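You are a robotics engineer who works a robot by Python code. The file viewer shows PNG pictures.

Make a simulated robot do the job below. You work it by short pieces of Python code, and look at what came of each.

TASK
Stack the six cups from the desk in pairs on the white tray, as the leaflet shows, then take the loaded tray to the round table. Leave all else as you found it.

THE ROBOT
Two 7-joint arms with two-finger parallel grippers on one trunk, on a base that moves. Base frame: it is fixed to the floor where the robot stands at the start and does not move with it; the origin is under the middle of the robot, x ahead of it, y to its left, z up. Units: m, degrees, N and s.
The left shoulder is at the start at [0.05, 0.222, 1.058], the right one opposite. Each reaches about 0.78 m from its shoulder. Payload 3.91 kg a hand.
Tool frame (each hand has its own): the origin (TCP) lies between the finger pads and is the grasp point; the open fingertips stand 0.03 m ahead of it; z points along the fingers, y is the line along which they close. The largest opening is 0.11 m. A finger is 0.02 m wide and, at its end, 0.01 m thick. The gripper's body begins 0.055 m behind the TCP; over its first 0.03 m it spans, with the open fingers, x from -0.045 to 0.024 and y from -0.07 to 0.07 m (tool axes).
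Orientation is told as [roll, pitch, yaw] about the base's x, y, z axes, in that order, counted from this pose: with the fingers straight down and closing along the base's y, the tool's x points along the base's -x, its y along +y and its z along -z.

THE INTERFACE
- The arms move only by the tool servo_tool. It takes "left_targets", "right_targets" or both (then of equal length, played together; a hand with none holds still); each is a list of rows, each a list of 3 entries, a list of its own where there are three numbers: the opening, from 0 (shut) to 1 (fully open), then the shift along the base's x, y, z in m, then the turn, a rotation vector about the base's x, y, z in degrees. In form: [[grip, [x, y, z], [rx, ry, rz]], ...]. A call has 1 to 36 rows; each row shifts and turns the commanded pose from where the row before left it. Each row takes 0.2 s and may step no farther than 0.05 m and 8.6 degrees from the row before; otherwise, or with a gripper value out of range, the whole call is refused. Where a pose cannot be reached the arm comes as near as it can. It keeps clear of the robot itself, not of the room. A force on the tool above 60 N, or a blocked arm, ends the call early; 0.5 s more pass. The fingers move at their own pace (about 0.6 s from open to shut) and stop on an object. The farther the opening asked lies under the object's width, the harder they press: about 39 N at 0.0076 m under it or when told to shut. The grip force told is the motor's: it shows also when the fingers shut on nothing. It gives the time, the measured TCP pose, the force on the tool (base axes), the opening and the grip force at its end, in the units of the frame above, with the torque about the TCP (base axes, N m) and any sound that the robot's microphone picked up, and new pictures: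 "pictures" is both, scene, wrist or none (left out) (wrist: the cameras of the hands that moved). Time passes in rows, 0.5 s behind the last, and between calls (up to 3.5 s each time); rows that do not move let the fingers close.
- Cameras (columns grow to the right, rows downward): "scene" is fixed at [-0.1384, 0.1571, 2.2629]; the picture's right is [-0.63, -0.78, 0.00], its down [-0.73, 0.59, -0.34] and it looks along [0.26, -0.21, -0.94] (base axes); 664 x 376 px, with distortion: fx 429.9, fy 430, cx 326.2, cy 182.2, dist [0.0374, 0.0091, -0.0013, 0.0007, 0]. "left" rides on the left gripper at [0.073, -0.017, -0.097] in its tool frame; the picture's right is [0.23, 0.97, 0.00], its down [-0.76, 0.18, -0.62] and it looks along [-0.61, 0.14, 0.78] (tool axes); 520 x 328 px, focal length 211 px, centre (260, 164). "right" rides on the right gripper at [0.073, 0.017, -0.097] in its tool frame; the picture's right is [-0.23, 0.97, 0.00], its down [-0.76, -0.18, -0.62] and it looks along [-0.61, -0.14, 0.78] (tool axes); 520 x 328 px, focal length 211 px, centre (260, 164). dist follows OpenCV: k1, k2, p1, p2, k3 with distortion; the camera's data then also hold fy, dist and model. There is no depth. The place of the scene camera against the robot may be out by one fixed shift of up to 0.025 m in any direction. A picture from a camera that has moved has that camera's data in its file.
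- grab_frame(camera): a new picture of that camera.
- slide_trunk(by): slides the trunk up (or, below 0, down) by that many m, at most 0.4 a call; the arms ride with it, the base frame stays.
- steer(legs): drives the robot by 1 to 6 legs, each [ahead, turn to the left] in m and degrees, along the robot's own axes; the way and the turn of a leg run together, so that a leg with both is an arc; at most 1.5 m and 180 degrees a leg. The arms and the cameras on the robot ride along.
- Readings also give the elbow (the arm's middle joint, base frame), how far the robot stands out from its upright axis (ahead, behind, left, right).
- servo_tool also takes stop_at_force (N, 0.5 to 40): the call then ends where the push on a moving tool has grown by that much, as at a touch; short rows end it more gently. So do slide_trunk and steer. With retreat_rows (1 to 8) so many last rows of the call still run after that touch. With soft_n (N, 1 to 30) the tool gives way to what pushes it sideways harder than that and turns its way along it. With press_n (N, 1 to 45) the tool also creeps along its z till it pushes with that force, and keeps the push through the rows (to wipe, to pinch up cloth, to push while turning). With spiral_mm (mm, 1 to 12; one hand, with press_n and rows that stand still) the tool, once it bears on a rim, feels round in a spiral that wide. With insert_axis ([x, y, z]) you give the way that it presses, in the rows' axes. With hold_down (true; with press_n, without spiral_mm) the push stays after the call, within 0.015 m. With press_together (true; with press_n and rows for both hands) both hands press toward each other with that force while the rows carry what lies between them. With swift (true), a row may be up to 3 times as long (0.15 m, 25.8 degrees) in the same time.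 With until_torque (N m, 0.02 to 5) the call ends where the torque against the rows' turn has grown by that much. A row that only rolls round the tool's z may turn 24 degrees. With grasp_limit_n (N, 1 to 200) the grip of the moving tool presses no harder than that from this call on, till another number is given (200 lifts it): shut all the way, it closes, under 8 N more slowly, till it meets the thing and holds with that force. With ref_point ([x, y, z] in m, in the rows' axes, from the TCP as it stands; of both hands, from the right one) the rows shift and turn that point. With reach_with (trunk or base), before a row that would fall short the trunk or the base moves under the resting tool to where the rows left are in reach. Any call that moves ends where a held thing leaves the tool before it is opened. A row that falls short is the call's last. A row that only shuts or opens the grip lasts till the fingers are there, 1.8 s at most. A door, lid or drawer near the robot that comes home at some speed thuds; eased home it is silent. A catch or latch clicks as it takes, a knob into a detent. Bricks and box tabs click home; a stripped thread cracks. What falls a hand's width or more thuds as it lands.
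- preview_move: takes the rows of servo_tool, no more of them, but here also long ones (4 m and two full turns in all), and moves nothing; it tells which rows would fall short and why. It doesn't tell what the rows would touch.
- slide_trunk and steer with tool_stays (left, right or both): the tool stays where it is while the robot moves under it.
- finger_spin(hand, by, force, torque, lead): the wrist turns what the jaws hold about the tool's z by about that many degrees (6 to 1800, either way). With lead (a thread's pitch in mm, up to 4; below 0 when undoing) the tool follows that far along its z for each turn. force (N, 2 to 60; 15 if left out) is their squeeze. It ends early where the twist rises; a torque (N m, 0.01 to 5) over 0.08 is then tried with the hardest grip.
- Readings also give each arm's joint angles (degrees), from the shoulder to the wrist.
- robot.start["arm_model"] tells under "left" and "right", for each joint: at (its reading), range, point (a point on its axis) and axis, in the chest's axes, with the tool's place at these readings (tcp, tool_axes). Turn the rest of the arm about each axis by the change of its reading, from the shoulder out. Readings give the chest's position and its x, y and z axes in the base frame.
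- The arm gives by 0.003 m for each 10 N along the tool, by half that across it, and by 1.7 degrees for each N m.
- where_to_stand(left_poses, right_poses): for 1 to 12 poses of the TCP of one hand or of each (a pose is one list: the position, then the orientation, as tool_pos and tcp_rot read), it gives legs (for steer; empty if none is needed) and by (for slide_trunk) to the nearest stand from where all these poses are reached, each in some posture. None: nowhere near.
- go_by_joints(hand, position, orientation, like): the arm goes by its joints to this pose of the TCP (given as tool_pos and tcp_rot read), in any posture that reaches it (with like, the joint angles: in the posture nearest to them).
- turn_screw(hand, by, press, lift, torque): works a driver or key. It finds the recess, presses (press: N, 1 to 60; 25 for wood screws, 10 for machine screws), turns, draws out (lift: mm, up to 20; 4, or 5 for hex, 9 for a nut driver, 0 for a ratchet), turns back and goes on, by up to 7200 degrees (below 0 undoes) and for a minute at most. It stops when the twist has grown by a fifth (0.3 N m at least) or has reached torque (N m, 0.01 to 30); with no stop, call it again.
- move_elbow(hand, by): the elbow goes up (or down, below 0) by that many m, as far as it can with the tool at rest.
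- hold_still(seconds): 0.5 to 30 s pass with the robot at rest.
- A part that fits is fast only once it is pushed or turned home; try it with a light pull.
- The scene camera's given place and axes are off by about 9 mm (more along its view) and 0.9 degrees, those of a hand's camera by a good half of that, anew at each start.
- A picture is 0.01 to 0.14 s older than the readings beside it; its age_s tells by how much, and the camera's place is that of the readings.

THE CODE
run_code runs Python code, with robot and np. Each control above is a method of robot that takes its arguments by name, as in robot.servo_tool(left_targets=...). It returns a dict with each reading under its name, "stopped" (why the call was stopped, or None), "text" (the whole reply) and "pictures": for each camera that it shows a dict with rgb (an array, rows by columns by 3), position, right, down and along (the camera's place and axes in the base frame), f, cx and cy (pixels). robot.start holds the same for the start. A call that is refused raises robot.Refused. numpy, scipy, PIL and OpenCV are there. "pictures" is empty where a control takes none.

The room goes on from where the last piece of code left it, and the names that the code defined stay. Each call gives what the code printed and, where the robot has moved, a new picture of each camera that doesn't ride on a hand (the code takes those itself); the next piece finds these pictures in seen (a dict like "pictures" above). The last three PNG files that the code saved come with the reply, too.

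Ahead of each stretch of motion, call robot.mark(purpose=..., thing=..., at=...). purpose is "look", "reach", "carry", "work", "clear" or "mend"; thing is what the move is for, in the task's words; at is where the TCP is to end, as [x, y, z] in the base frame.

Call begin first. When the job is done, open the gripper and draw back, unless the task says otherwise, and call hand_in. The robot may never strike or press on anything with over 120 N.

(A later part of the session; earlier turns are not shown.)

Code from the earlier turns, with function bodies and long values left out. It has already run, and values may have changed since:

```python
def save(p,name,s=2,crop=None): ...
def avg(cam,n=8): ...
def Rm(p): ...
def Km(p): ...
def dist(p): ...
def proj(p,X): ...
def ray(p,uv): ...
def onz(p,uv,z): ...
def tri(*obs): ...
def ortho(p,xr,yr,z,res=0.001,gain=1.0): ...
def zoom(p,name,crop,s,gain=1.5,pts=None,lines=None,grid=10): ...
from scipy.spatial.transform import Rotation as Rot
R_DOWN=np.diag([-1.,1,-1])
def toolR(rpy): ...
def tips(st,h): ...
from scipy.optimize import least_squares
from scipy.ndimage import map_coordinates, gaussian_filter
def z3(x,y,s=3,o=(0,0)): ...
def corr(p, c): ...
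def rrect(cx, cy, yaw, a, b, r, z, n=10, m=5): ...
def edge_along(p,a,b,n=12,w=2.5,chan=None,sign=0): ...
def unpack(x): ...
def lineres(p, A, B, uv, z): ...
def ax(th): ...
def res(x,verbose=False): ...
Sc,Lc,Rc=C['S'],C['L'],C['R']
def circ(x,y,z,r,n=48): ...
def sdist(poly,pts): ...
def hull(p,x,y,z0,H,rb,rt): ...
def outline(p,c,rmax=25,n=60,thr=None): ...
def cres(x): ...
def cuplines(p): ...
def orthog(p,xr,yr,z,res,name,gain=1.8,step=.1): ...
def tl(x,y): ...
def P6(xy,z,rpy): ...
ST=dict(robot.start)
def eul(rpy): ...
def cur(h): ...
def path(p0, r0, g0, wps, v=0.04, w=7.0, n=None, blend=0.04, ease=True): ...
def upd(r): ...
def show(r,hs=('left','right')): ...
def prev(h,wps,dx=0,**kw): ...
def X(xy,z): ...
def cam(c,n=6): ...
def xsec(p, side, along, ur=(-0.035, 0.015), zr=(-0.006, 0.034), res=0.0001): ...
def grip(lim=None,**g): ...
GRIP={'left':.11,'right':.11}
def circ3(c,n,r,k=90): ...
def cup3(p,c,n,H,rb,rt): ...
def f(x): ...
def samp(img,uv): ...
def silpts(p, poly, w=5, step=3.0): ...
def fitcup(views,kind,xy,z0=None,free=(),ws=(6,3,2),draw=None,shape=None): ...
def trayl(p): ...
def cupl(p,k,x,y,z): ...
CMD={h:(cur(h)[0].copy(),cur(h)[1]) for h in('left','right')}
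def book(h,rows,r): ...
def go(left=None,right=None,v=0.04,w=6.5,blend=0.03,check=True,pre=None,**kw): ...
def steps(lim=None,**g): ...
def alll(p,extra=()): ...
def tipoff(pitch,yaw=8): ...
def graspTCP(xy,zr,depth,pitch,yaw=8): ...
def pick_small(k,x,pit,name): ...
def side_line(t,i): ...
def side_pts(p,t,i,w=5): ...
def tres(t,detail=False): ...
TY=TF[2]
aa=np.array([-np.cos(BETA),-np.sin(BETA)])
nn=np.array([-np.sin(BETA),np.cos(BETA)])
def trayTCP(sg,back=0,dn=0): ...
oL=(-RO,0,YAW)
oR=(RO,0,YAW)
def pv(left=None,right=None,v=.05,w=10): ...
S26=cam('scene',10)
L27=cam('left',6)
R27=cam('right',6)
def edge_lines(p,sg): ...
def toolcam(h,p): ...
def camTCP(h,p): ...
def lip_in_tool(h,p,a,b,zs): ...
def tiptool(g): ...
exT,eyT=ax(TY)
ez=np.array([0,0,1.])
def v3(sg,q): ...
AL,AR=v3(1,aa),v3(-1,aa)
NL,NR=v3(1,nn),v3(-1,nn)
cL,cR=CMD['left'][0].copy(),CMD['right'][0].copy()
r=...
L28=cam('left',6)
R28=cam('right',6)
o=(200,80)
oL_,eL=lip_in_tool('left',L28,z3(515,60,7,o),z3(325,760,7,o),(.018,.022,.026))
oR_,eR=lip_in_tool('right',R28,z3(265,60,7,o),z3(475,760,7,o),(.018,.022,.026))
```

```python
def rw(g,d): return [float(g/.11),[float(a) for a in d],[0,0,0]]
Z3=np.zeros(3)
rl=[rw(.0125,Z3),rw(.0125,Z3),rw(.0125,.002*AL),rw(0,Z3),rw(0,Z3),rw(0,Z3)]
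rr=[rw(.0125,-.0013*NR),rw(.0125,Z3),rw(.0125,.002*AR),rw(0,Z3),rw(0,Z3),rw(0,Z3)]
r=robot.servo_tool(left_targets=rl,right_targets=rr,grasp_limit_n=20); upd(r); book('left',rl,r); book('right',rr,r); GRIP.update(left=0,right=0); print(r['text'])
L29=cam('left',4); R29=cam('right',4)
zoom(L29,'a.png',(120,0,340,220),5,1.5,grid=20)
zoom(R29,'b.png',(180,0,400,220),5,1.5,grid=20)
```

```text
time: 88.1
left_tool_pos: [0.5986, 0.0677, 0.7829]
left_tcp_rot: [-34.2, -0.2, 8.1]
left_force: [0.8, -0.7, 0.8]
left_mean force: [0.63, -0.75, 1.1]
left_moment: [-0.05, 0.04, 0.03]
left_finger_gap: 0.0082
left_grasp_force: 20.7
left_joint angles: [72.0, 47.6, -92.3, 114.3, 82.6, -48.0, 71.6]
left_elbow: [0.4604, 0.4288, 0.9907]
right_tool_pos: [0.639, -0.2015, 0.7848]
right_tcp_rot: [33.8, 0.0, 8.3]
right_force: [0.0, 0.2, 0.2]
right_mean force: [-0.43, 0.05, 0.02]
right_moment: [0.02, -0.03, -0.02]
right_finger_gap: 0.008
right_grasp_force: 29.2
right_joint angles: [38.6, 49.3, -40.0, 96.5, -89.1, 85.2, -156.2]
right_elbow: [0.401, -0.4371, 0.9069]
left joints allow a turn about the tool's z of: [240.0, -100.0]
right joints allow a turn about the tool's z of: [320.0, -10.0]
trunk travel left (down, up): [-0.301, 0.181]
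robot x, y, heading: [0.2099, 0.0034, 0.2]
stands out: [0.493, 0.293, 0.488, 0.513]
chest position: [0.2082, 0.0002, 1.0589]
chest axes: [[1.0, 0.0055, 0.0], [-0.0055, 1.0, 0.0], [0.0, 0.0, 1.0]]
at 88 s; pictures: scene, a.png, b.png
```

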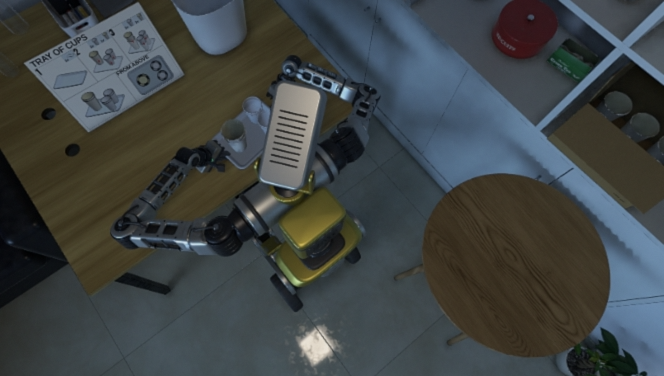

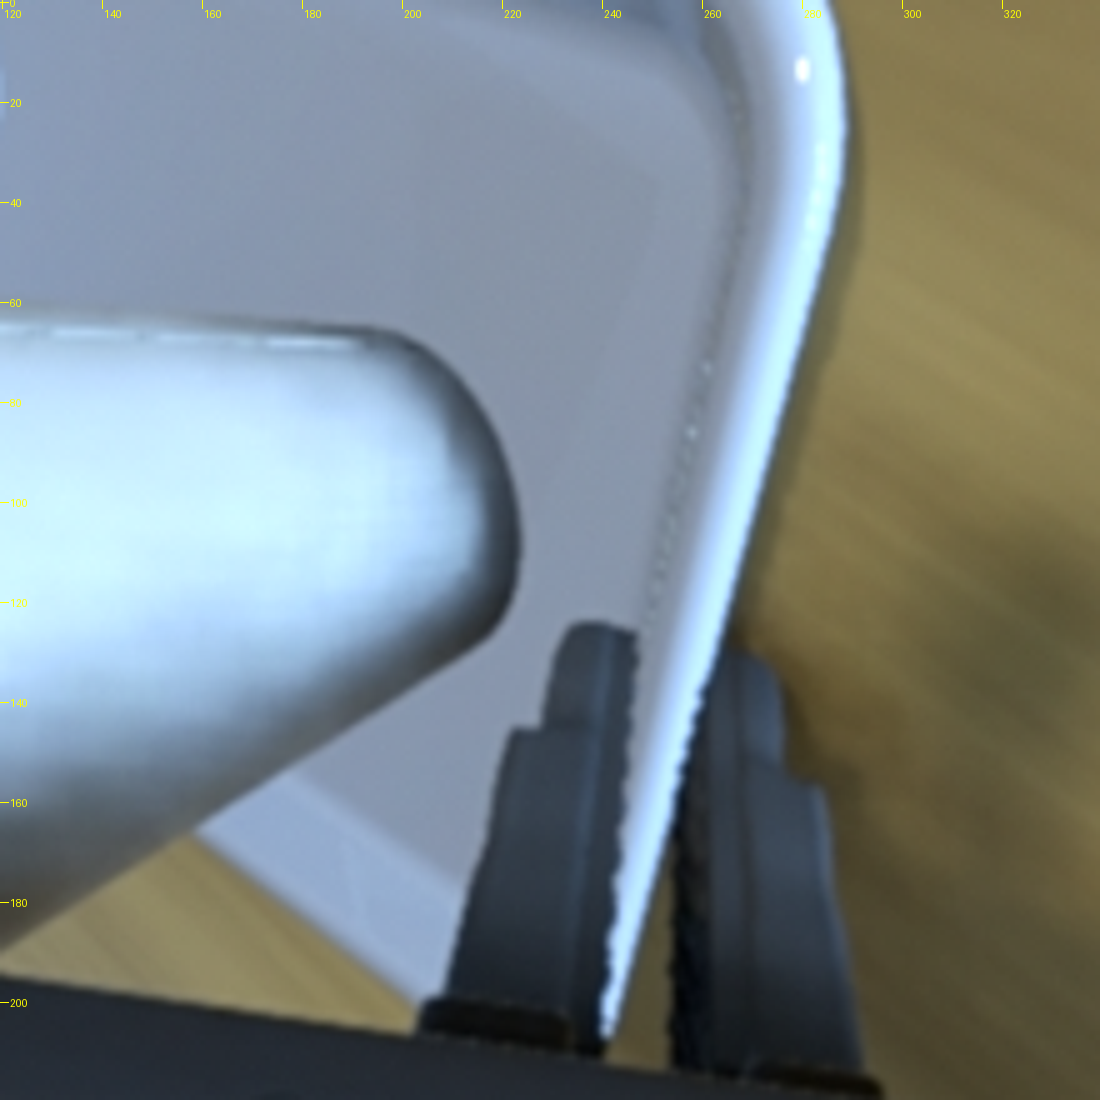

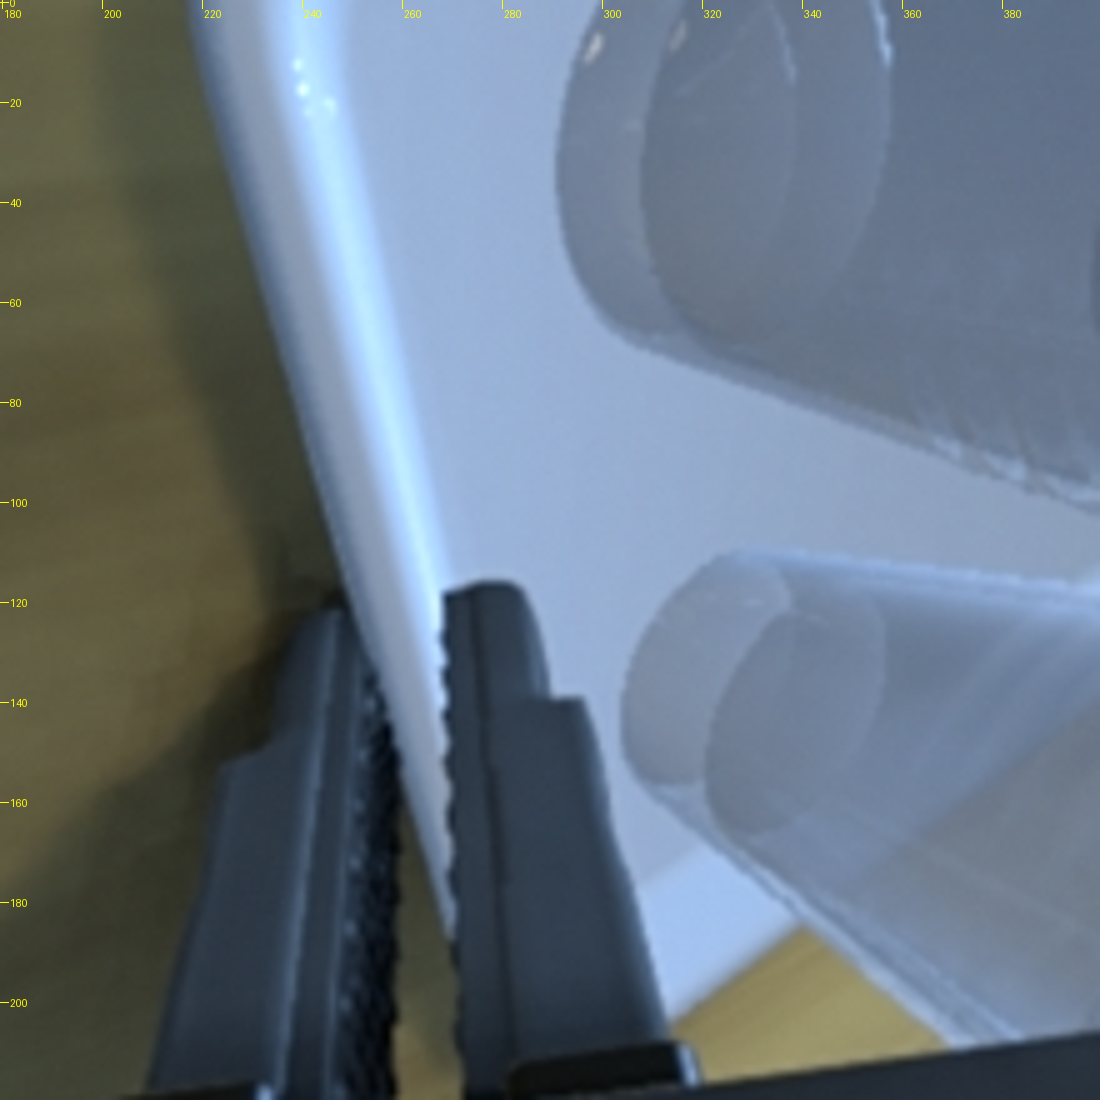

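```python
def both(d,n,ease=True,**kw):
    k=np.ones(n)
    if ease: k=np.sin(np.pi*(np.arange(n)+.5)/n)**.8
    k/=k.sum(); rows=[rw(GRIP['left'],np.array(d)*a) for a in k]; rows2=[rw(GRIP['right'],np.array(d)*a) for a in k]
    t=robot.preview_move(left_targets=rows,right_targets=rows2)['text']
    if 'fall short' in t: print(t); raise RuntimeError('not moved')
    r=robot.servo_tool(left_targets=rows,right_targets=rows2,**kw); upd(r); book('left',rows,r); book('right',rows2,r); show(r); return r
Z_GRIP=(ST['left_tool_pos'][2]+ST['right_tool_pos'][2])/2; print(Z_GRIP)
robot.mark(purpose='carry',thing='the loaded tray, to the round table',at=[-0.16,-0.47,0.81])
r=both([0,0,.03],6)
L30=cam('left',4); R30=cam('right',4)
W=np.hstack([np.clip(np.vstack([L29['f32'],L30['f32']])*1.5,0,255),np.clip(np.vstack([R29['f32'],R30['f32']])*1.5,0,255)]).astype(np.uint8)
save(W,'a.png',1.5)
```

```text
0.78385
t 89.7 stopped: None
left [0.5994, 0.0679, 0.8143] [-34.2, -0.3, 8.3] F [1.1, -3.6, -0.7] gap 0.0082 gf 21.4 elb [0.4602, 0.4346, 1.003] q [74.8, 48.5, -90.0, 116.8, 84.9, -51.2, 73.4]
right [0.6397, -0.2008, 0.8144] [33.9, 0.1, 8.5] F [-0.6, 2.9, -0.6] gap 0.008 gf 28.4 elb [0.4062, -0.4387, 0.918] q [41.3, 49.9, -39.0, 98.2, -87.1, 88.1, -153.7]
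  > left joints allow a turn about the tool's z of: [240.0, -100.0]
  > right joints allow a turn about the tool's z of: [320.0, -10.0]
at 90 s; pictures: scene, a.png
```

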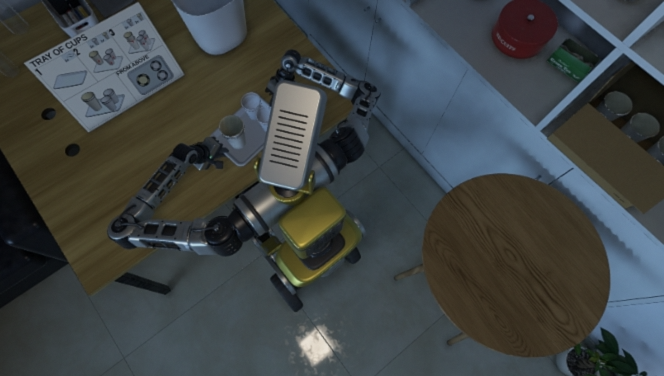

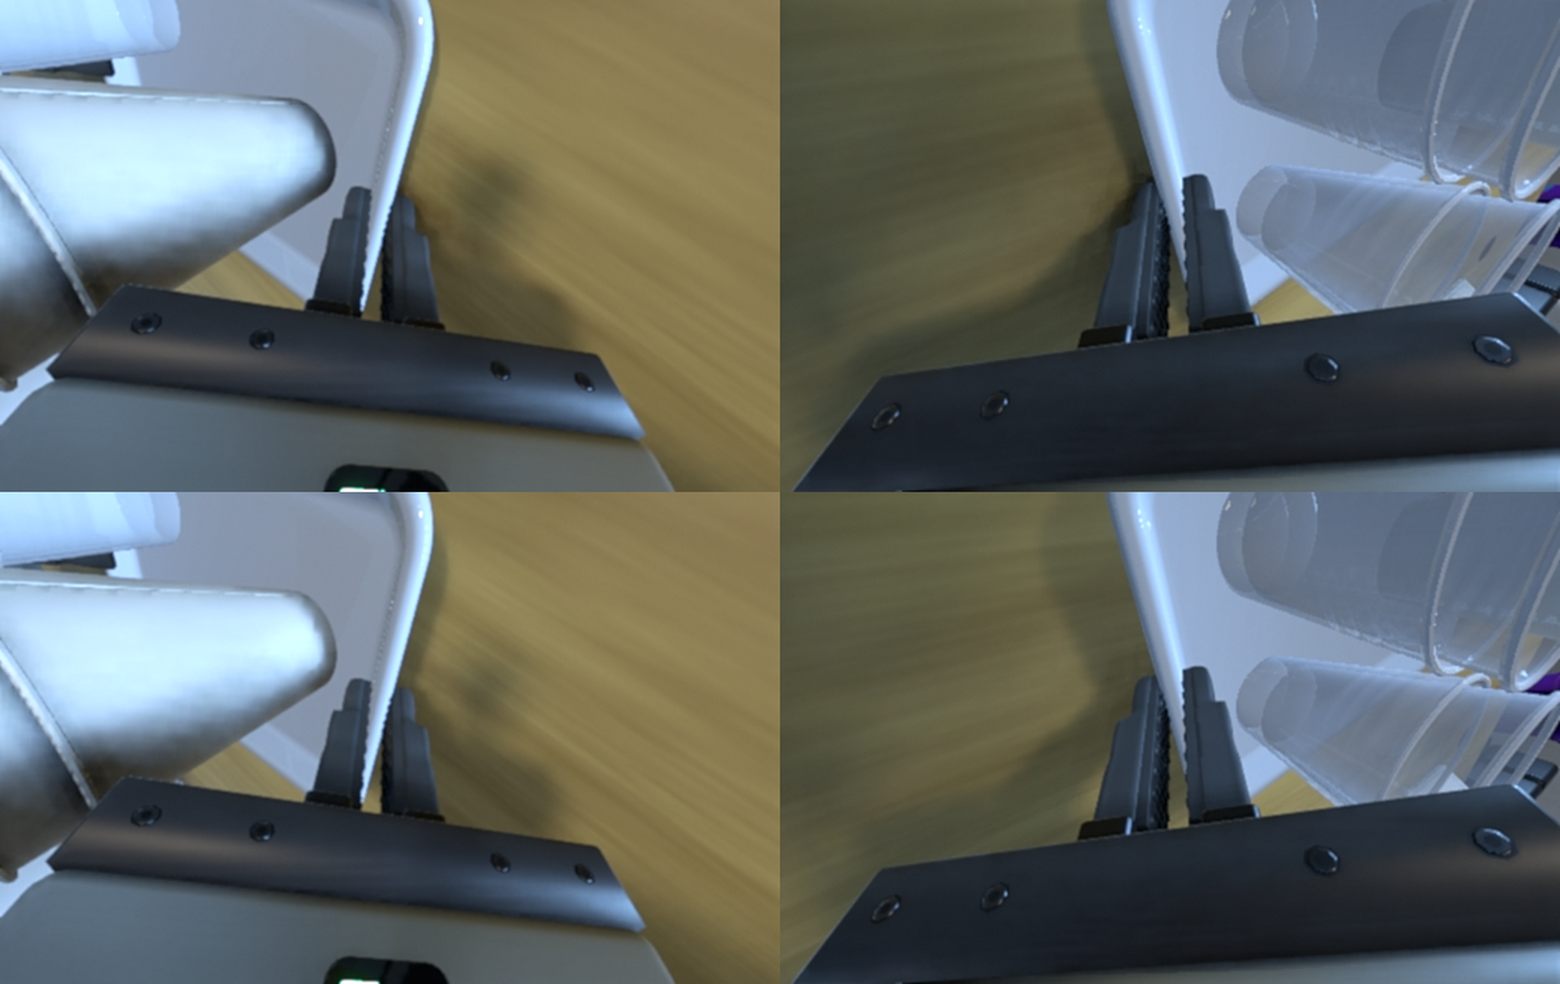

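```python
r=robot.slide_trunk(by=0.08); upd(r); show(r)
assert r['stopped'] is None and r['left_finger_gap']>.006 and r['right_finger_gap']>.006
r=robot.steer(legs=[[-0.30,-115.5]]); upd(r); print(r['text'])
L31=cam('left',6); R31=cam('right',6); S31=cam('scene',6)
W=np.hstack([np.clip(np.vstack([L30['f32'],L31['f32']])*1.5,0,255),np.clip(np.vstack([R30['f32'],R31['f32']])*1.5,0,255)]).astype(np.uint8)
save(W,'a.png',1.5)
zoom(S31,'b.png',(200,60,664,376),3,1.8,grid=20)
```

```text
t 91.3 stopped: None
left [0.5984, 0.0682, 0.8923] [-34.3, -0.2, 8.3] F [1.3, -3.4, -0.6] gap 0.0082 gf 20.7 elb [0.4619, 0.4337, 1.0813] q [75.4, 48.6, -90.3, 117.0, 85.3, -51.1, 73.5]
right [0.639, -0.201, 0.8936] [34.0, 0.0, 8.6] F [-0.6, 2.6, 0.3] gap 0.008 gf 29.1 elb [0.4063, -0.4416, 0.9935] q [41.6, 50.0, -39.1, 98.2, -86.8, 88.2, -153.6]
time: 96.5
left_tool_pos: [-0.0213, -0.1729, 0.8928]
left_tcp_rot: [-34.2, -0.2, -103.9]
left_force: [-3.2, -0.2, -1.4]
left_moment: [0.05, 0.04, 0.14]
left_finger_gap: 0.0082
left_grasp_force: 21.1
left_joint angles: [75.4, 48.5, -90.2, 116.9, 85.4, -51.2, 73.4]
left_elbow: [0.3701, -0.1846, 1.083]
right_tool_pos: [-0.2869, -0.1077, 0.8942]
right_tcp_rot: [34.1, 0.0, -103.8]
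right_force: [3.2, 0.6, -0.3]
right_moment: [-0.08, -0.09, 0.11]
right_finger_gap: 0.008
right_grasp_force: 28.9
right_joint angles: [41.5, 50.1, -39.0, 98.3, -86.7, 88.1, -153.6]
right_elbow: [-0.4192, 0.1994, 0.9982]
trunk travel left (down, up): [-0.378, 0.104]
robot x, y, heading: [0.0623, 0.2177, -111.7]
stands out: [0.495, 0.293, 0.491, 0.517]
chest position: [0.0629, 0.2142, 1.1365]
chest axes: [[-0.3735, -0.9276, -0.0003], [0.9276, -0.3735, -0.0001], [0.0, -0.0003, 1.0]]
cut short: leg 1
at 96 s; pictures: scene, a.png, b.png
```

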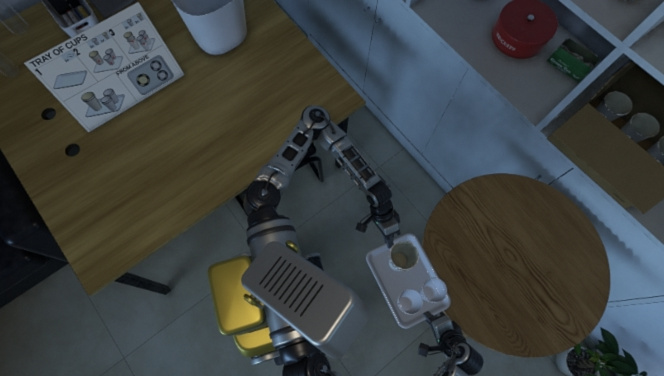

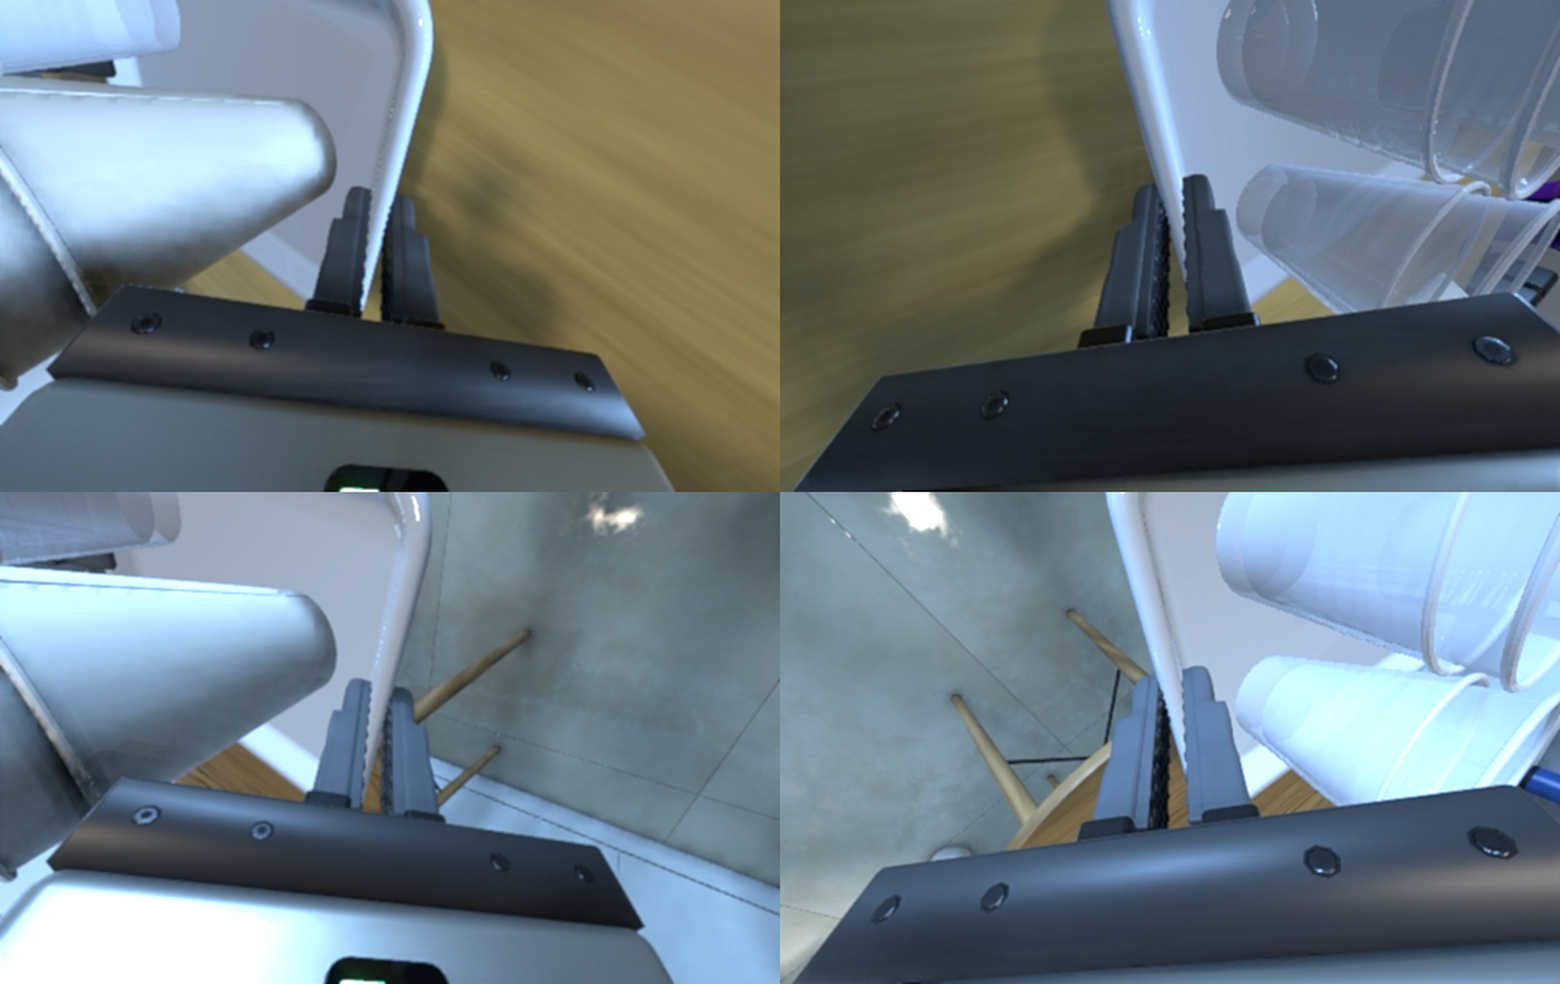

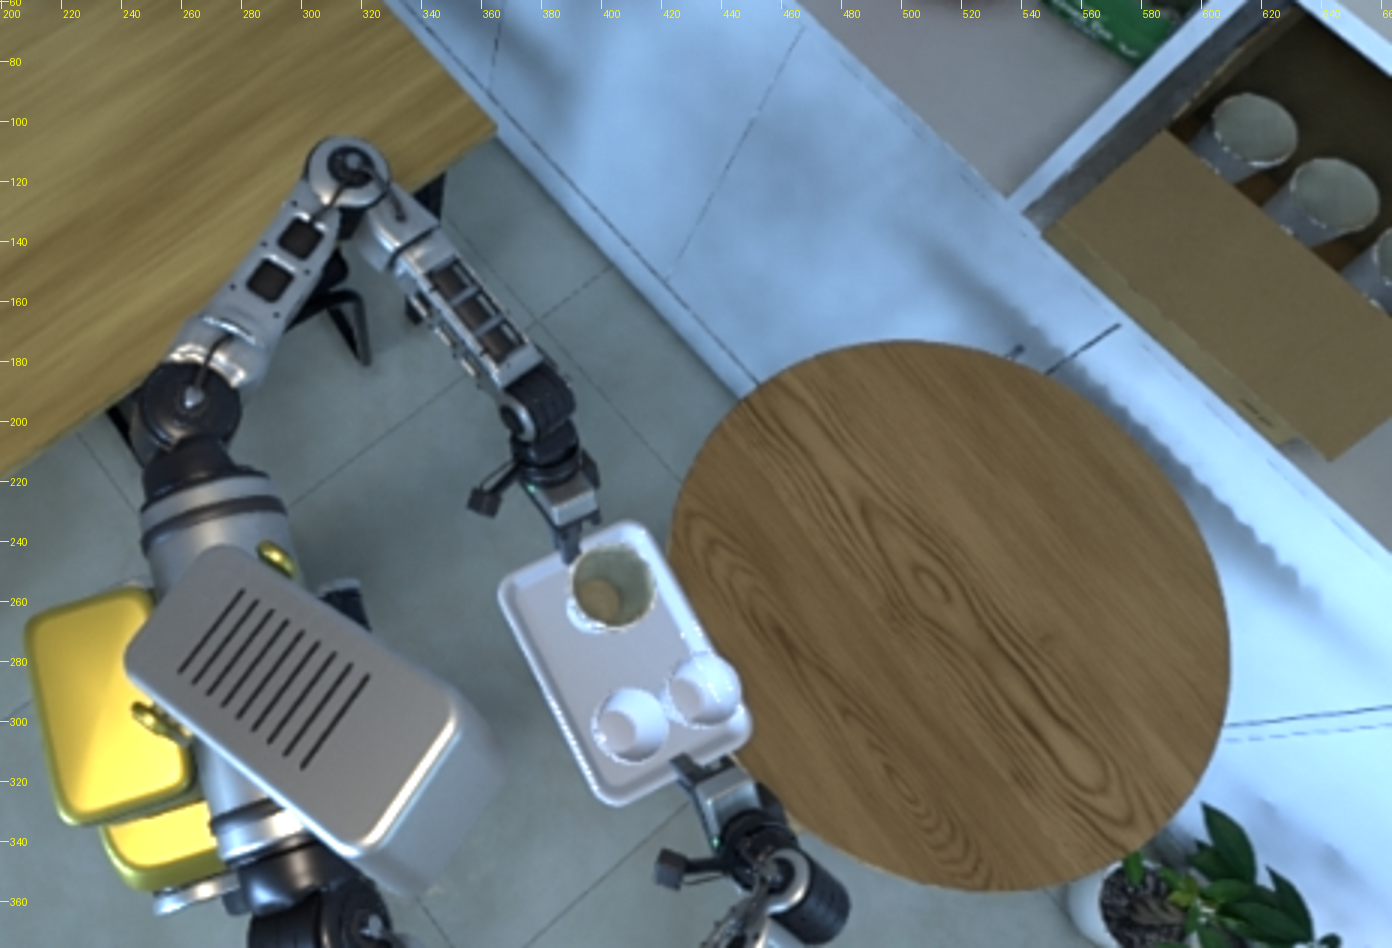

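```python
print('stopped',r['stopped'], [k for k in r if k not in robot.start])
# table outline in the scene picture (taken before the drive)
c0=np.array([516.,265.]); pts=[]
for t in np.radians(np.arange(-170,60,6)):
    d=np.array([np.cos(t),np.sin(t)]); ss=np.arange(70,112,.1); c=samp(S26['f32'],c0+np.outer(ss,d)); g=np.gradient(gaussian_filter(c[:,2],4)); i=np.argmax(g)
    if g[i]>.6: pts.append(c0+ss[i]*d)
pts=np.array(pts)
def tabfit(z):
    P=onz(S26,pts,z)[:,:2]; s=least_squares(lambda x:np.linalg.norm(P-x[:2],axis=1)-x[2],[-.33,-.49,.3],loss='cauchy',f_scale=.002); return s.x
ls=[]
for z in(.70,.73,.76,.79,.82):
    x=tabfit(z); print(z,np.round(x,3)); C_=circ(x[0],x[1],z,x[2],200); ls.append(proj(R31,C_[((C_-R31['position'])@R31['along'])>.1][:90]))
zoom(R31,'a.png',(100,120,260,260),8,1.5,lines=ls)
zoom(R31,'b.png',(100,120,260,260),8,1.5)
print('feet R',onz(R31,[z3(290,118,1.5),z3(175,203,1.5)],0.005),'feet L',onz(L31,[z3(528,141,1.5),z3(497,256,1.5)],0.005))
```

```text
stopped None ['cut short']
0.7 [-0.341 -0.525  0.325]
0.73 [-0.337 -0.511  0.319]
0.76 [-0.333 -0.497  0.312]
0.79 [-0.328 -0.484  0.306]
0.82 [-0.324 -0.47   0.3  ]
feet R [[-0.13106947 -0.28426076  0.005     ]
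 [-0.51506618 -0.28010514  0.005     ]] feet L [[-0.1283094  -0.29141161  0.005     ]
 [-0.1384599  -0.67545248  0.005     ]]
at 96 s; pictures: a.png, b.png
```

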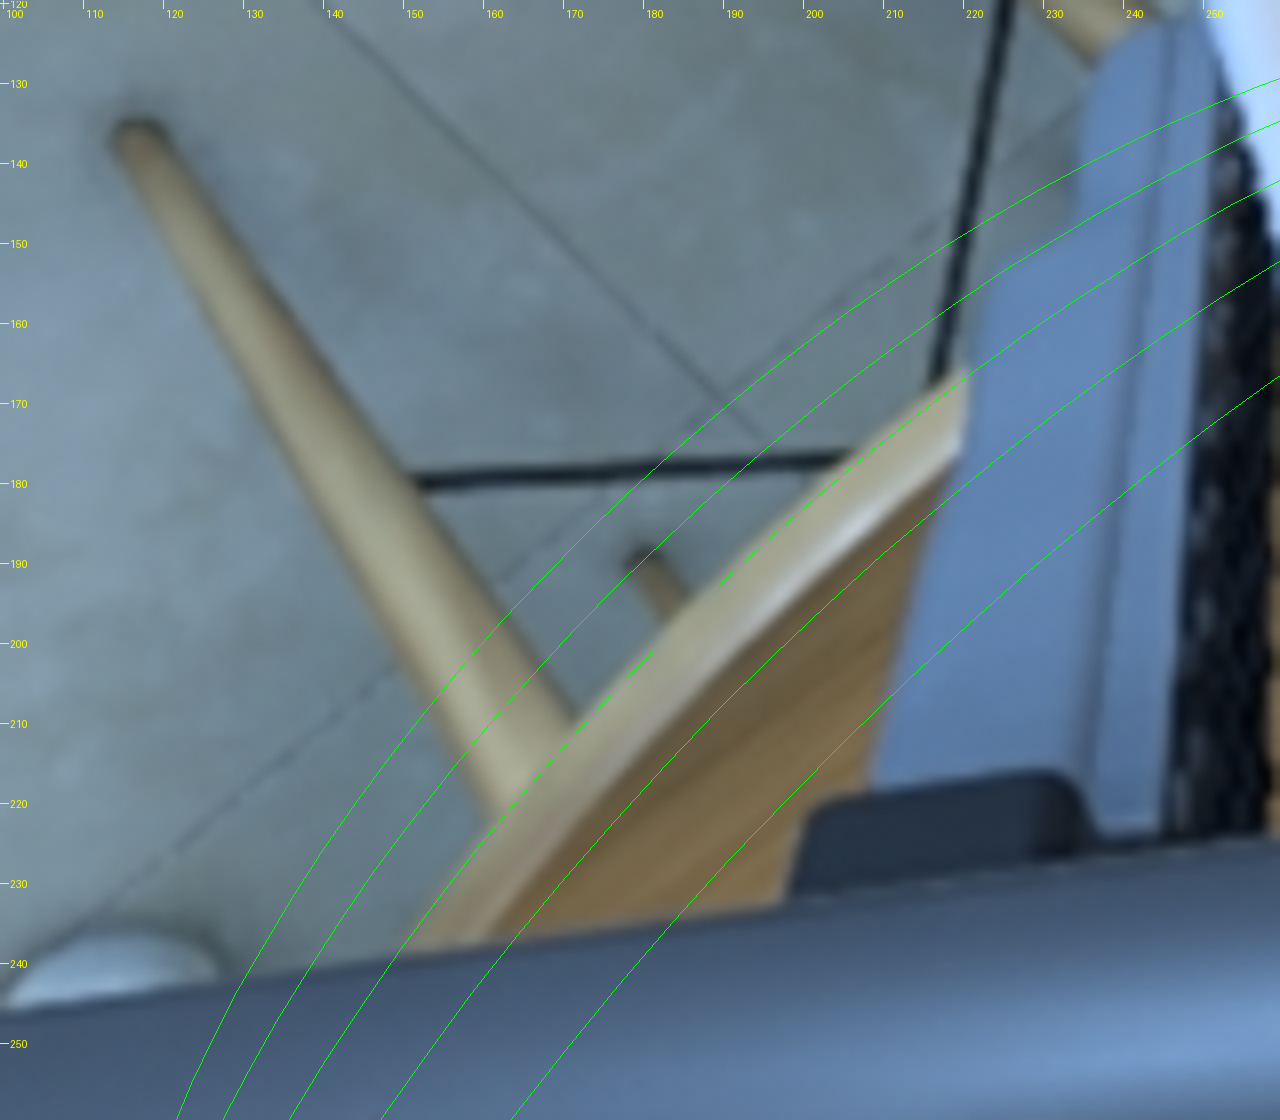

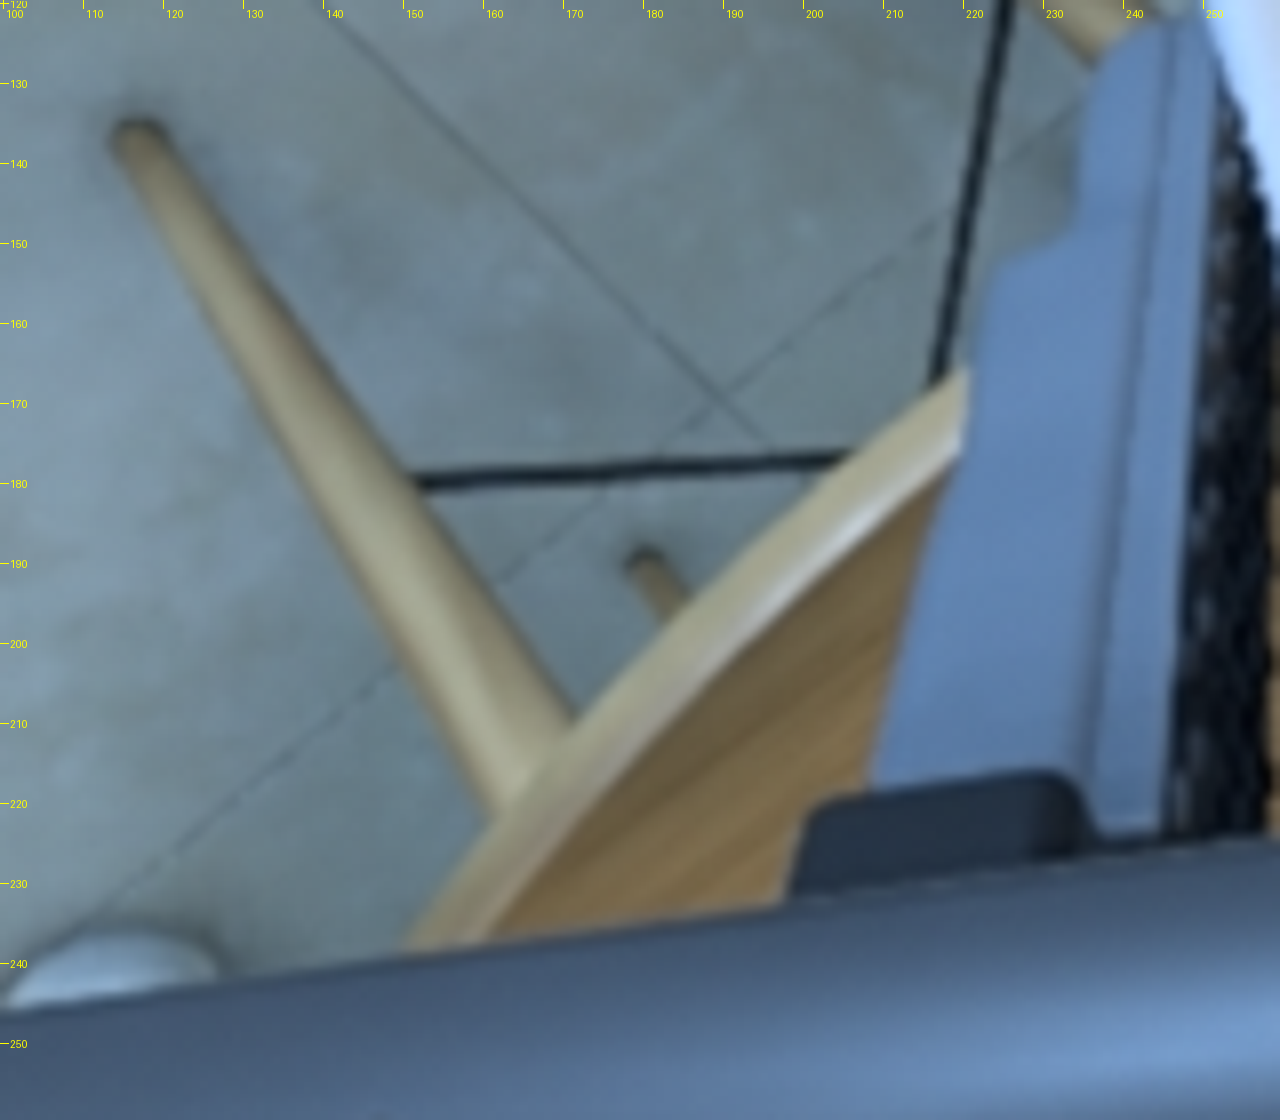

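```python
r=robot.steer(legs=[[0.19,-4]]); upd(r); print(r['text'])
for h in('left','right'): CMD[h]=(cur(h)[0].copy(),cur(h)[1])
L32=cam('left',6); R32=cam('right',6); S32=cam('scene',6)
W=np.hstack([np.clip(L32['f32']*1.5,0,255),np.clip(R32['f32']*1.5,0,255)]).astype(np.uint8); save(W,'a.png',1.5)
zoom(S32,'b.png',(260,100,664,376),3,1.8,grid=20)
mid=(cur('left')[0]+cur('right')[0])/2; print('tray centre',mid,'table',tabfit(.782))
```

```text
time: 98.3
left_tool_pos: [-0.127, -0.3404, 0.8925]
left_tcp_rot: [-34.3, 0.0, -107.9]
left_force: [-0.1, 0.3, -1.3]
left_moment: [0.01, -0.01, -0.01]
left_finger_gap: 0.0082
left_grasp_force: 21.0
left_joint angles: [75.4, 48.6, -90.2, 116.9, 85.4, -51.2, 73.5]
left_elbow: [0.2601, -0.3787, 1.0836]
right_tool_pos: [-0.3865, -0.2579, 0.8946]
right_tcp_rot: [34.1, -0.1, -107.7]
right_force: [0.5, -0.3, -0.3]
right_moment: [-0.06, -0.05, 0.0]
right_finger_gap: 0.008
right_grasp_force: 28.7
right_joint angles: [41.5, 50.1, -39.0, 98.3, -86.7, 88.1, -153.7]
right_elbow: [-0.4979, 0.0563, 0.9962]
trunk travel left (down, up): [-0.378, 0.104]
robot x, y, heading: [-0.0111, 0.037, -116.2]
stands out: [0.495, 0.293, 0.491, 0.517]
chest position: [-0.0152, 0.0392, 1.1366]
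chest axes: [[-0.4368, -0.8996, -0.0003], [0.8996, -0.4368, 0.0001], [-0.0002, -0.0002, 1.0]]
tray centre [-0.25675 -0.29915  0.89355] table [-0.32955833 -0.48755317  0.30756852]
at 98 s; pictures: scene, a.png, b.png
```

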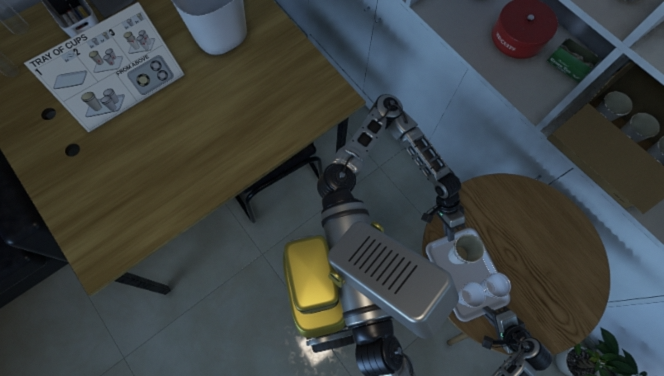

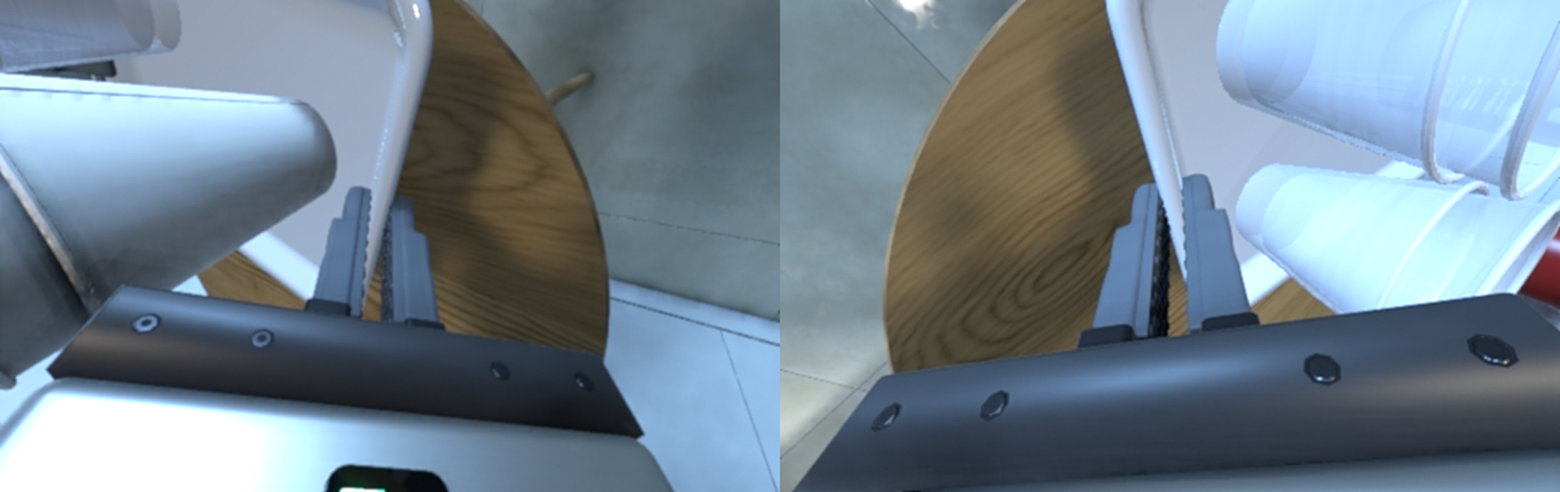

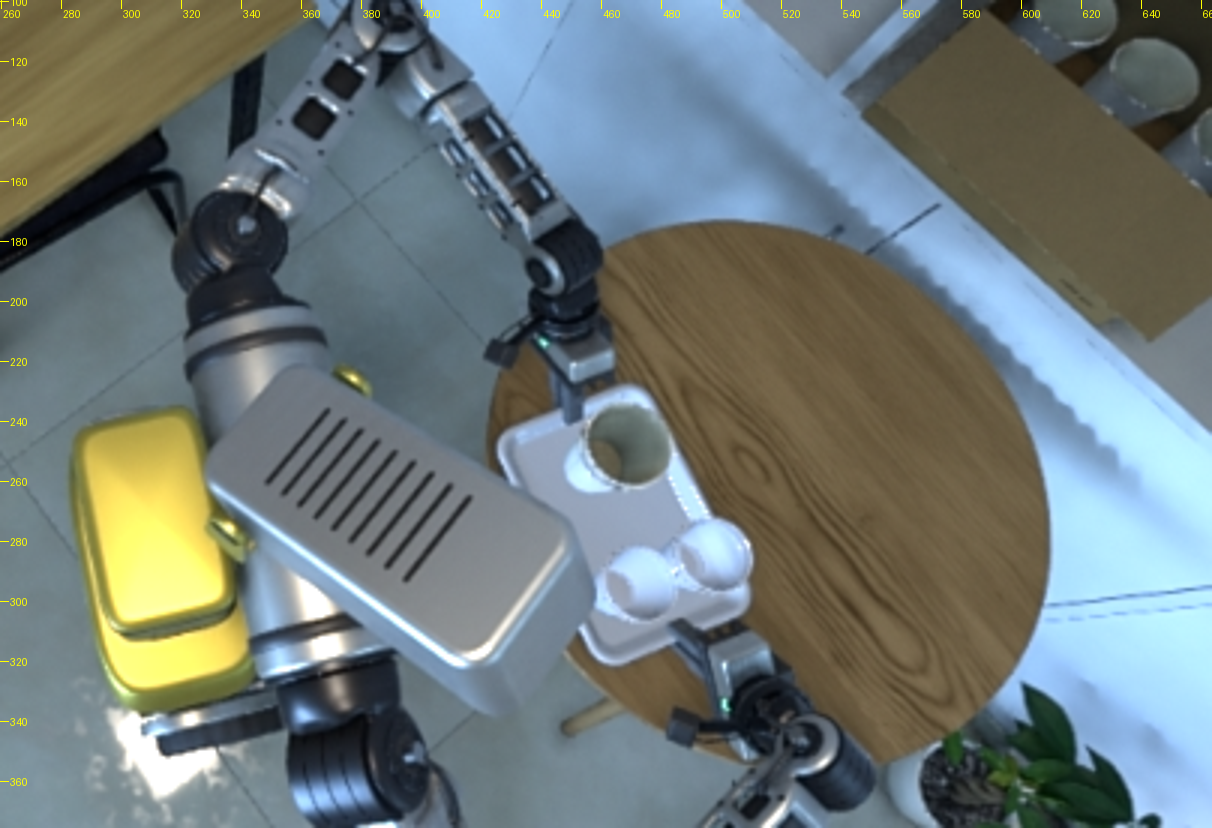

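```python
def tab_edge(p,z=.782):
    x=tabfit(z); out=[]; ss=np.arange(-9,9.01,.2)
    for t in np.radians(np.arange(0,360,1.5)):
        P=np.array([x[0]+x[2]*np.cos(t),x[1]+x[2]*np.sin(t),z]); 
        if (P-p['position'])@p['along']<.05: continue
        q,q2,q3=proj(p,[P,P+.001*np.array([-np.sin(t),np.cos(t),0]),P+.001*np.array([np.cos(t),np.sin(t),0])])
        if not(10<q[0]<510 and 10<q[1]<225): continue
        tt=(q2-q)/np.linalg.norm(q2-q); n=np.array([tt[1],-tt[0]]); n*=np.sign(n@(q3-q))
        c=samp(p['f32'],q+np.outer(ss,n)); g=np.gradient(gaussian_filter(c[:,2]-c[:,0],3)); k=np.argmax(g[12:-12])+12
        if c[k-12,0]>c[k-12,2]*1.2 and c[k+12,2]>c[k+12,0]: out.append(q+ss[k]*n)
    return np.array(out)
eL,eR=tab_edge(L32),tab_edge(R32); print(len(eL),len(eR))
def f(x): return np.concatenate([(np.linalg.norm(onz(p,e,x[3])[:,:2]-x[:2],axis=1)-x[2])*w for p,e,w in((L32,eL,1),(R32,eR,1),(S26,pts,.4))])*1000
s=least_squares(f,[-.33,-.487,.307,.78],loss='soft_l1',x_scale=.01); TAB=s.x; print(np.round(TAB,4),np.round(np.median(np.abs(s.fun)),2))
u=(TAB[:2]-mid[:2]); print('to centre',u,np.linalg.norm(u)); u/=np.linalg.norm(u)
z_touch=Z_GRIP-.749+TAB[3]; print('TCP z at touch',z_touch)
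for e in(.10,.125,.15):
    D=np.r_[u*e,z_touch+.015-mid[2]]
    rows=[rw(0,D/10)]*10+[rw(0,[0,0,-.02])]
    print(e,robot.preview_move(left_targets=rows,right_targets=rows)['text'])
```

```text
33 12
[-0.3302 -0.4929  0.3099  0.7729] 0.49
to centre [-0.07342307 -0.19374073] 0.2071869103082371
TCP z at touch 0.8077226472609531
0.1 right hand would fall short: row 11 (row 11: joint 7 at its end (1 is at the shoulder); short by 0.018 m and 0.0 degrees; another posture of the arm reaches the last pose; with reach_with the robot looks for a place from which the rows are in reach)
0.125 right hand would fall short: row 9, 10, 11 (row 9: joint 7 at its end (1 is at the shoulder); short by 0.006 m and 0.0 degrees; another posture of the arm reaches the last pose; with reach_with the robot looks for a place from which the rows are in reach)
0.15 right hand would fall short: row 8, 9, 10, 11 (row 8: joint 7 at its end (1 is at the shoulder); short by 0.008 m and 0.0 degrees; another posture of the arm reaches the last pose; with reach_with the robot looks for a place from which the rows are in reach)
at 98 s; pictures: scene
```

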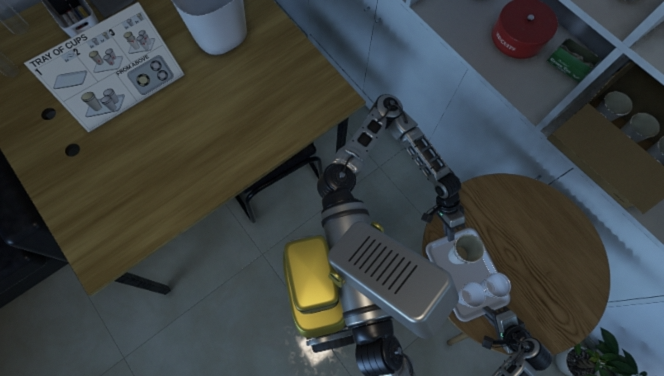

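```python
def carry_rows(D,dyaw,n,tail=()):
    pL,pR=CMD['left'][0],CMD['right'][0]; m=(pL+pR)/2
    k=np.sin(np.pi*(np.arange(n)+.5)/n)**.8; s=np.r_[0,np.cumsum(k)/k.sum()]; out={}
    for h,p in(('left',pL),('right',pR)):
        P=[m+np.array(D)*a+Rot.from_euler('z',dyaw*a,degrees=True).apply(p-m) for a in s]
        out[h+'_targets']=[[0.0,[float(b) for b in P[i+1]-P[i]],[0,0,float(dyaw*(s[i+1]-s[i]))]] for i in range(n)]
    return out
hd=np.radians(-115.9); fw,lf=ax(hd)
for e,side,dyaw,dz in((.12,0,0,0),(.12,0,-8,0),(.12,0,-8,-.06),(.12,.02,-8,-.06),(.13,.03,-8,-.06),(.11,.03,-8,-.06)):
    D=np.r_[u*e,dz]+side*lf; rows=carry_rows(D,dyaw,10)
    ex_,ey_=ax(np.radians(-107.8+dyaw))
    for h,sg in(('left',1),('right',-1)):
        back=-(sg*aa[0]*ey_+aa[1]*ez)
        if dz<0: rows[h+'_targets']+=[rw(0,[0,0,-.03])]
        rows[h+'_targets']+=[rw(.02,back*.04),rw(.03,back*.04),rw(.05,back*.04-fw*.02)]
    print(e,side,dyaw,dz,robot.preview_move(**rows)['text'])
```

```text
0.12 0 0 0 every row is in reach
0.12 0 -8 0 every row is in reach
0.12 0 -8 -0.06 every row is in reach
0.12 0.02 -8 -0.06 every row is in reach
0.13 0.03 -8 -0.06 every row is in reach
0.11 0.03 -8 -0.06 every row is in reach
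at 98 s; pictures: scene
```

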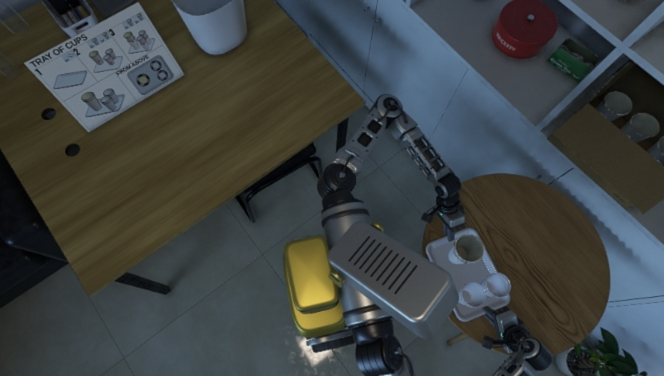

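```python
D=np.r_[u*.12,-.058]; rows=carry_rows(D,-8,13)
robot.mark(purpose='carry',thing='the loaded tray, onto the round table',at=(cur('left')[0]+D+[0,0,-.025]).tolist())
r=robot.servo_tool(**rows); upd(r); book('left',rows['left_targets'],r); book('right',rows['right_targets'],r); show(r)
L33=cam('left',6); R33=cam('right',6)
W=np.hstack([np.clip(L33['f32']*1.5,0,255),np.clip(R33['f32']*1.5,0,255)]).astype(np.uint8); save(W,'a.png',1.5)
```

```text
t 101.2 stopped: None
left [-0.1756, -0.4707, 0.8365] [-34.4, 0.0, -115.8] F [1.6, -1.2, -0.7] gap 0.0082 gf 20.4 elb [0.1724, -0.3867, 1.0475] q [70.1, 30.2, -84.7, 70.4, 105.1, -59.4, 30.1]
right [-0.4219, -0.3524, 0.8361] [33.9, 0.0, -115.6] F [-2.1, 1.6, -0.1] gap 0.008 gf 28.8 elb [-0.4658, -0.0205, 0.9874] q [49.8, 34.5, -44.5, 68.0, -94.9, 83.0, -162.3]
  > left joints allow a turn about the tool's z of: [200.0, -160.0]
  > right joints allow a turn about the tool's z of: [360.0, -10.0]
at 101 s; pictures: scene, a.png
```

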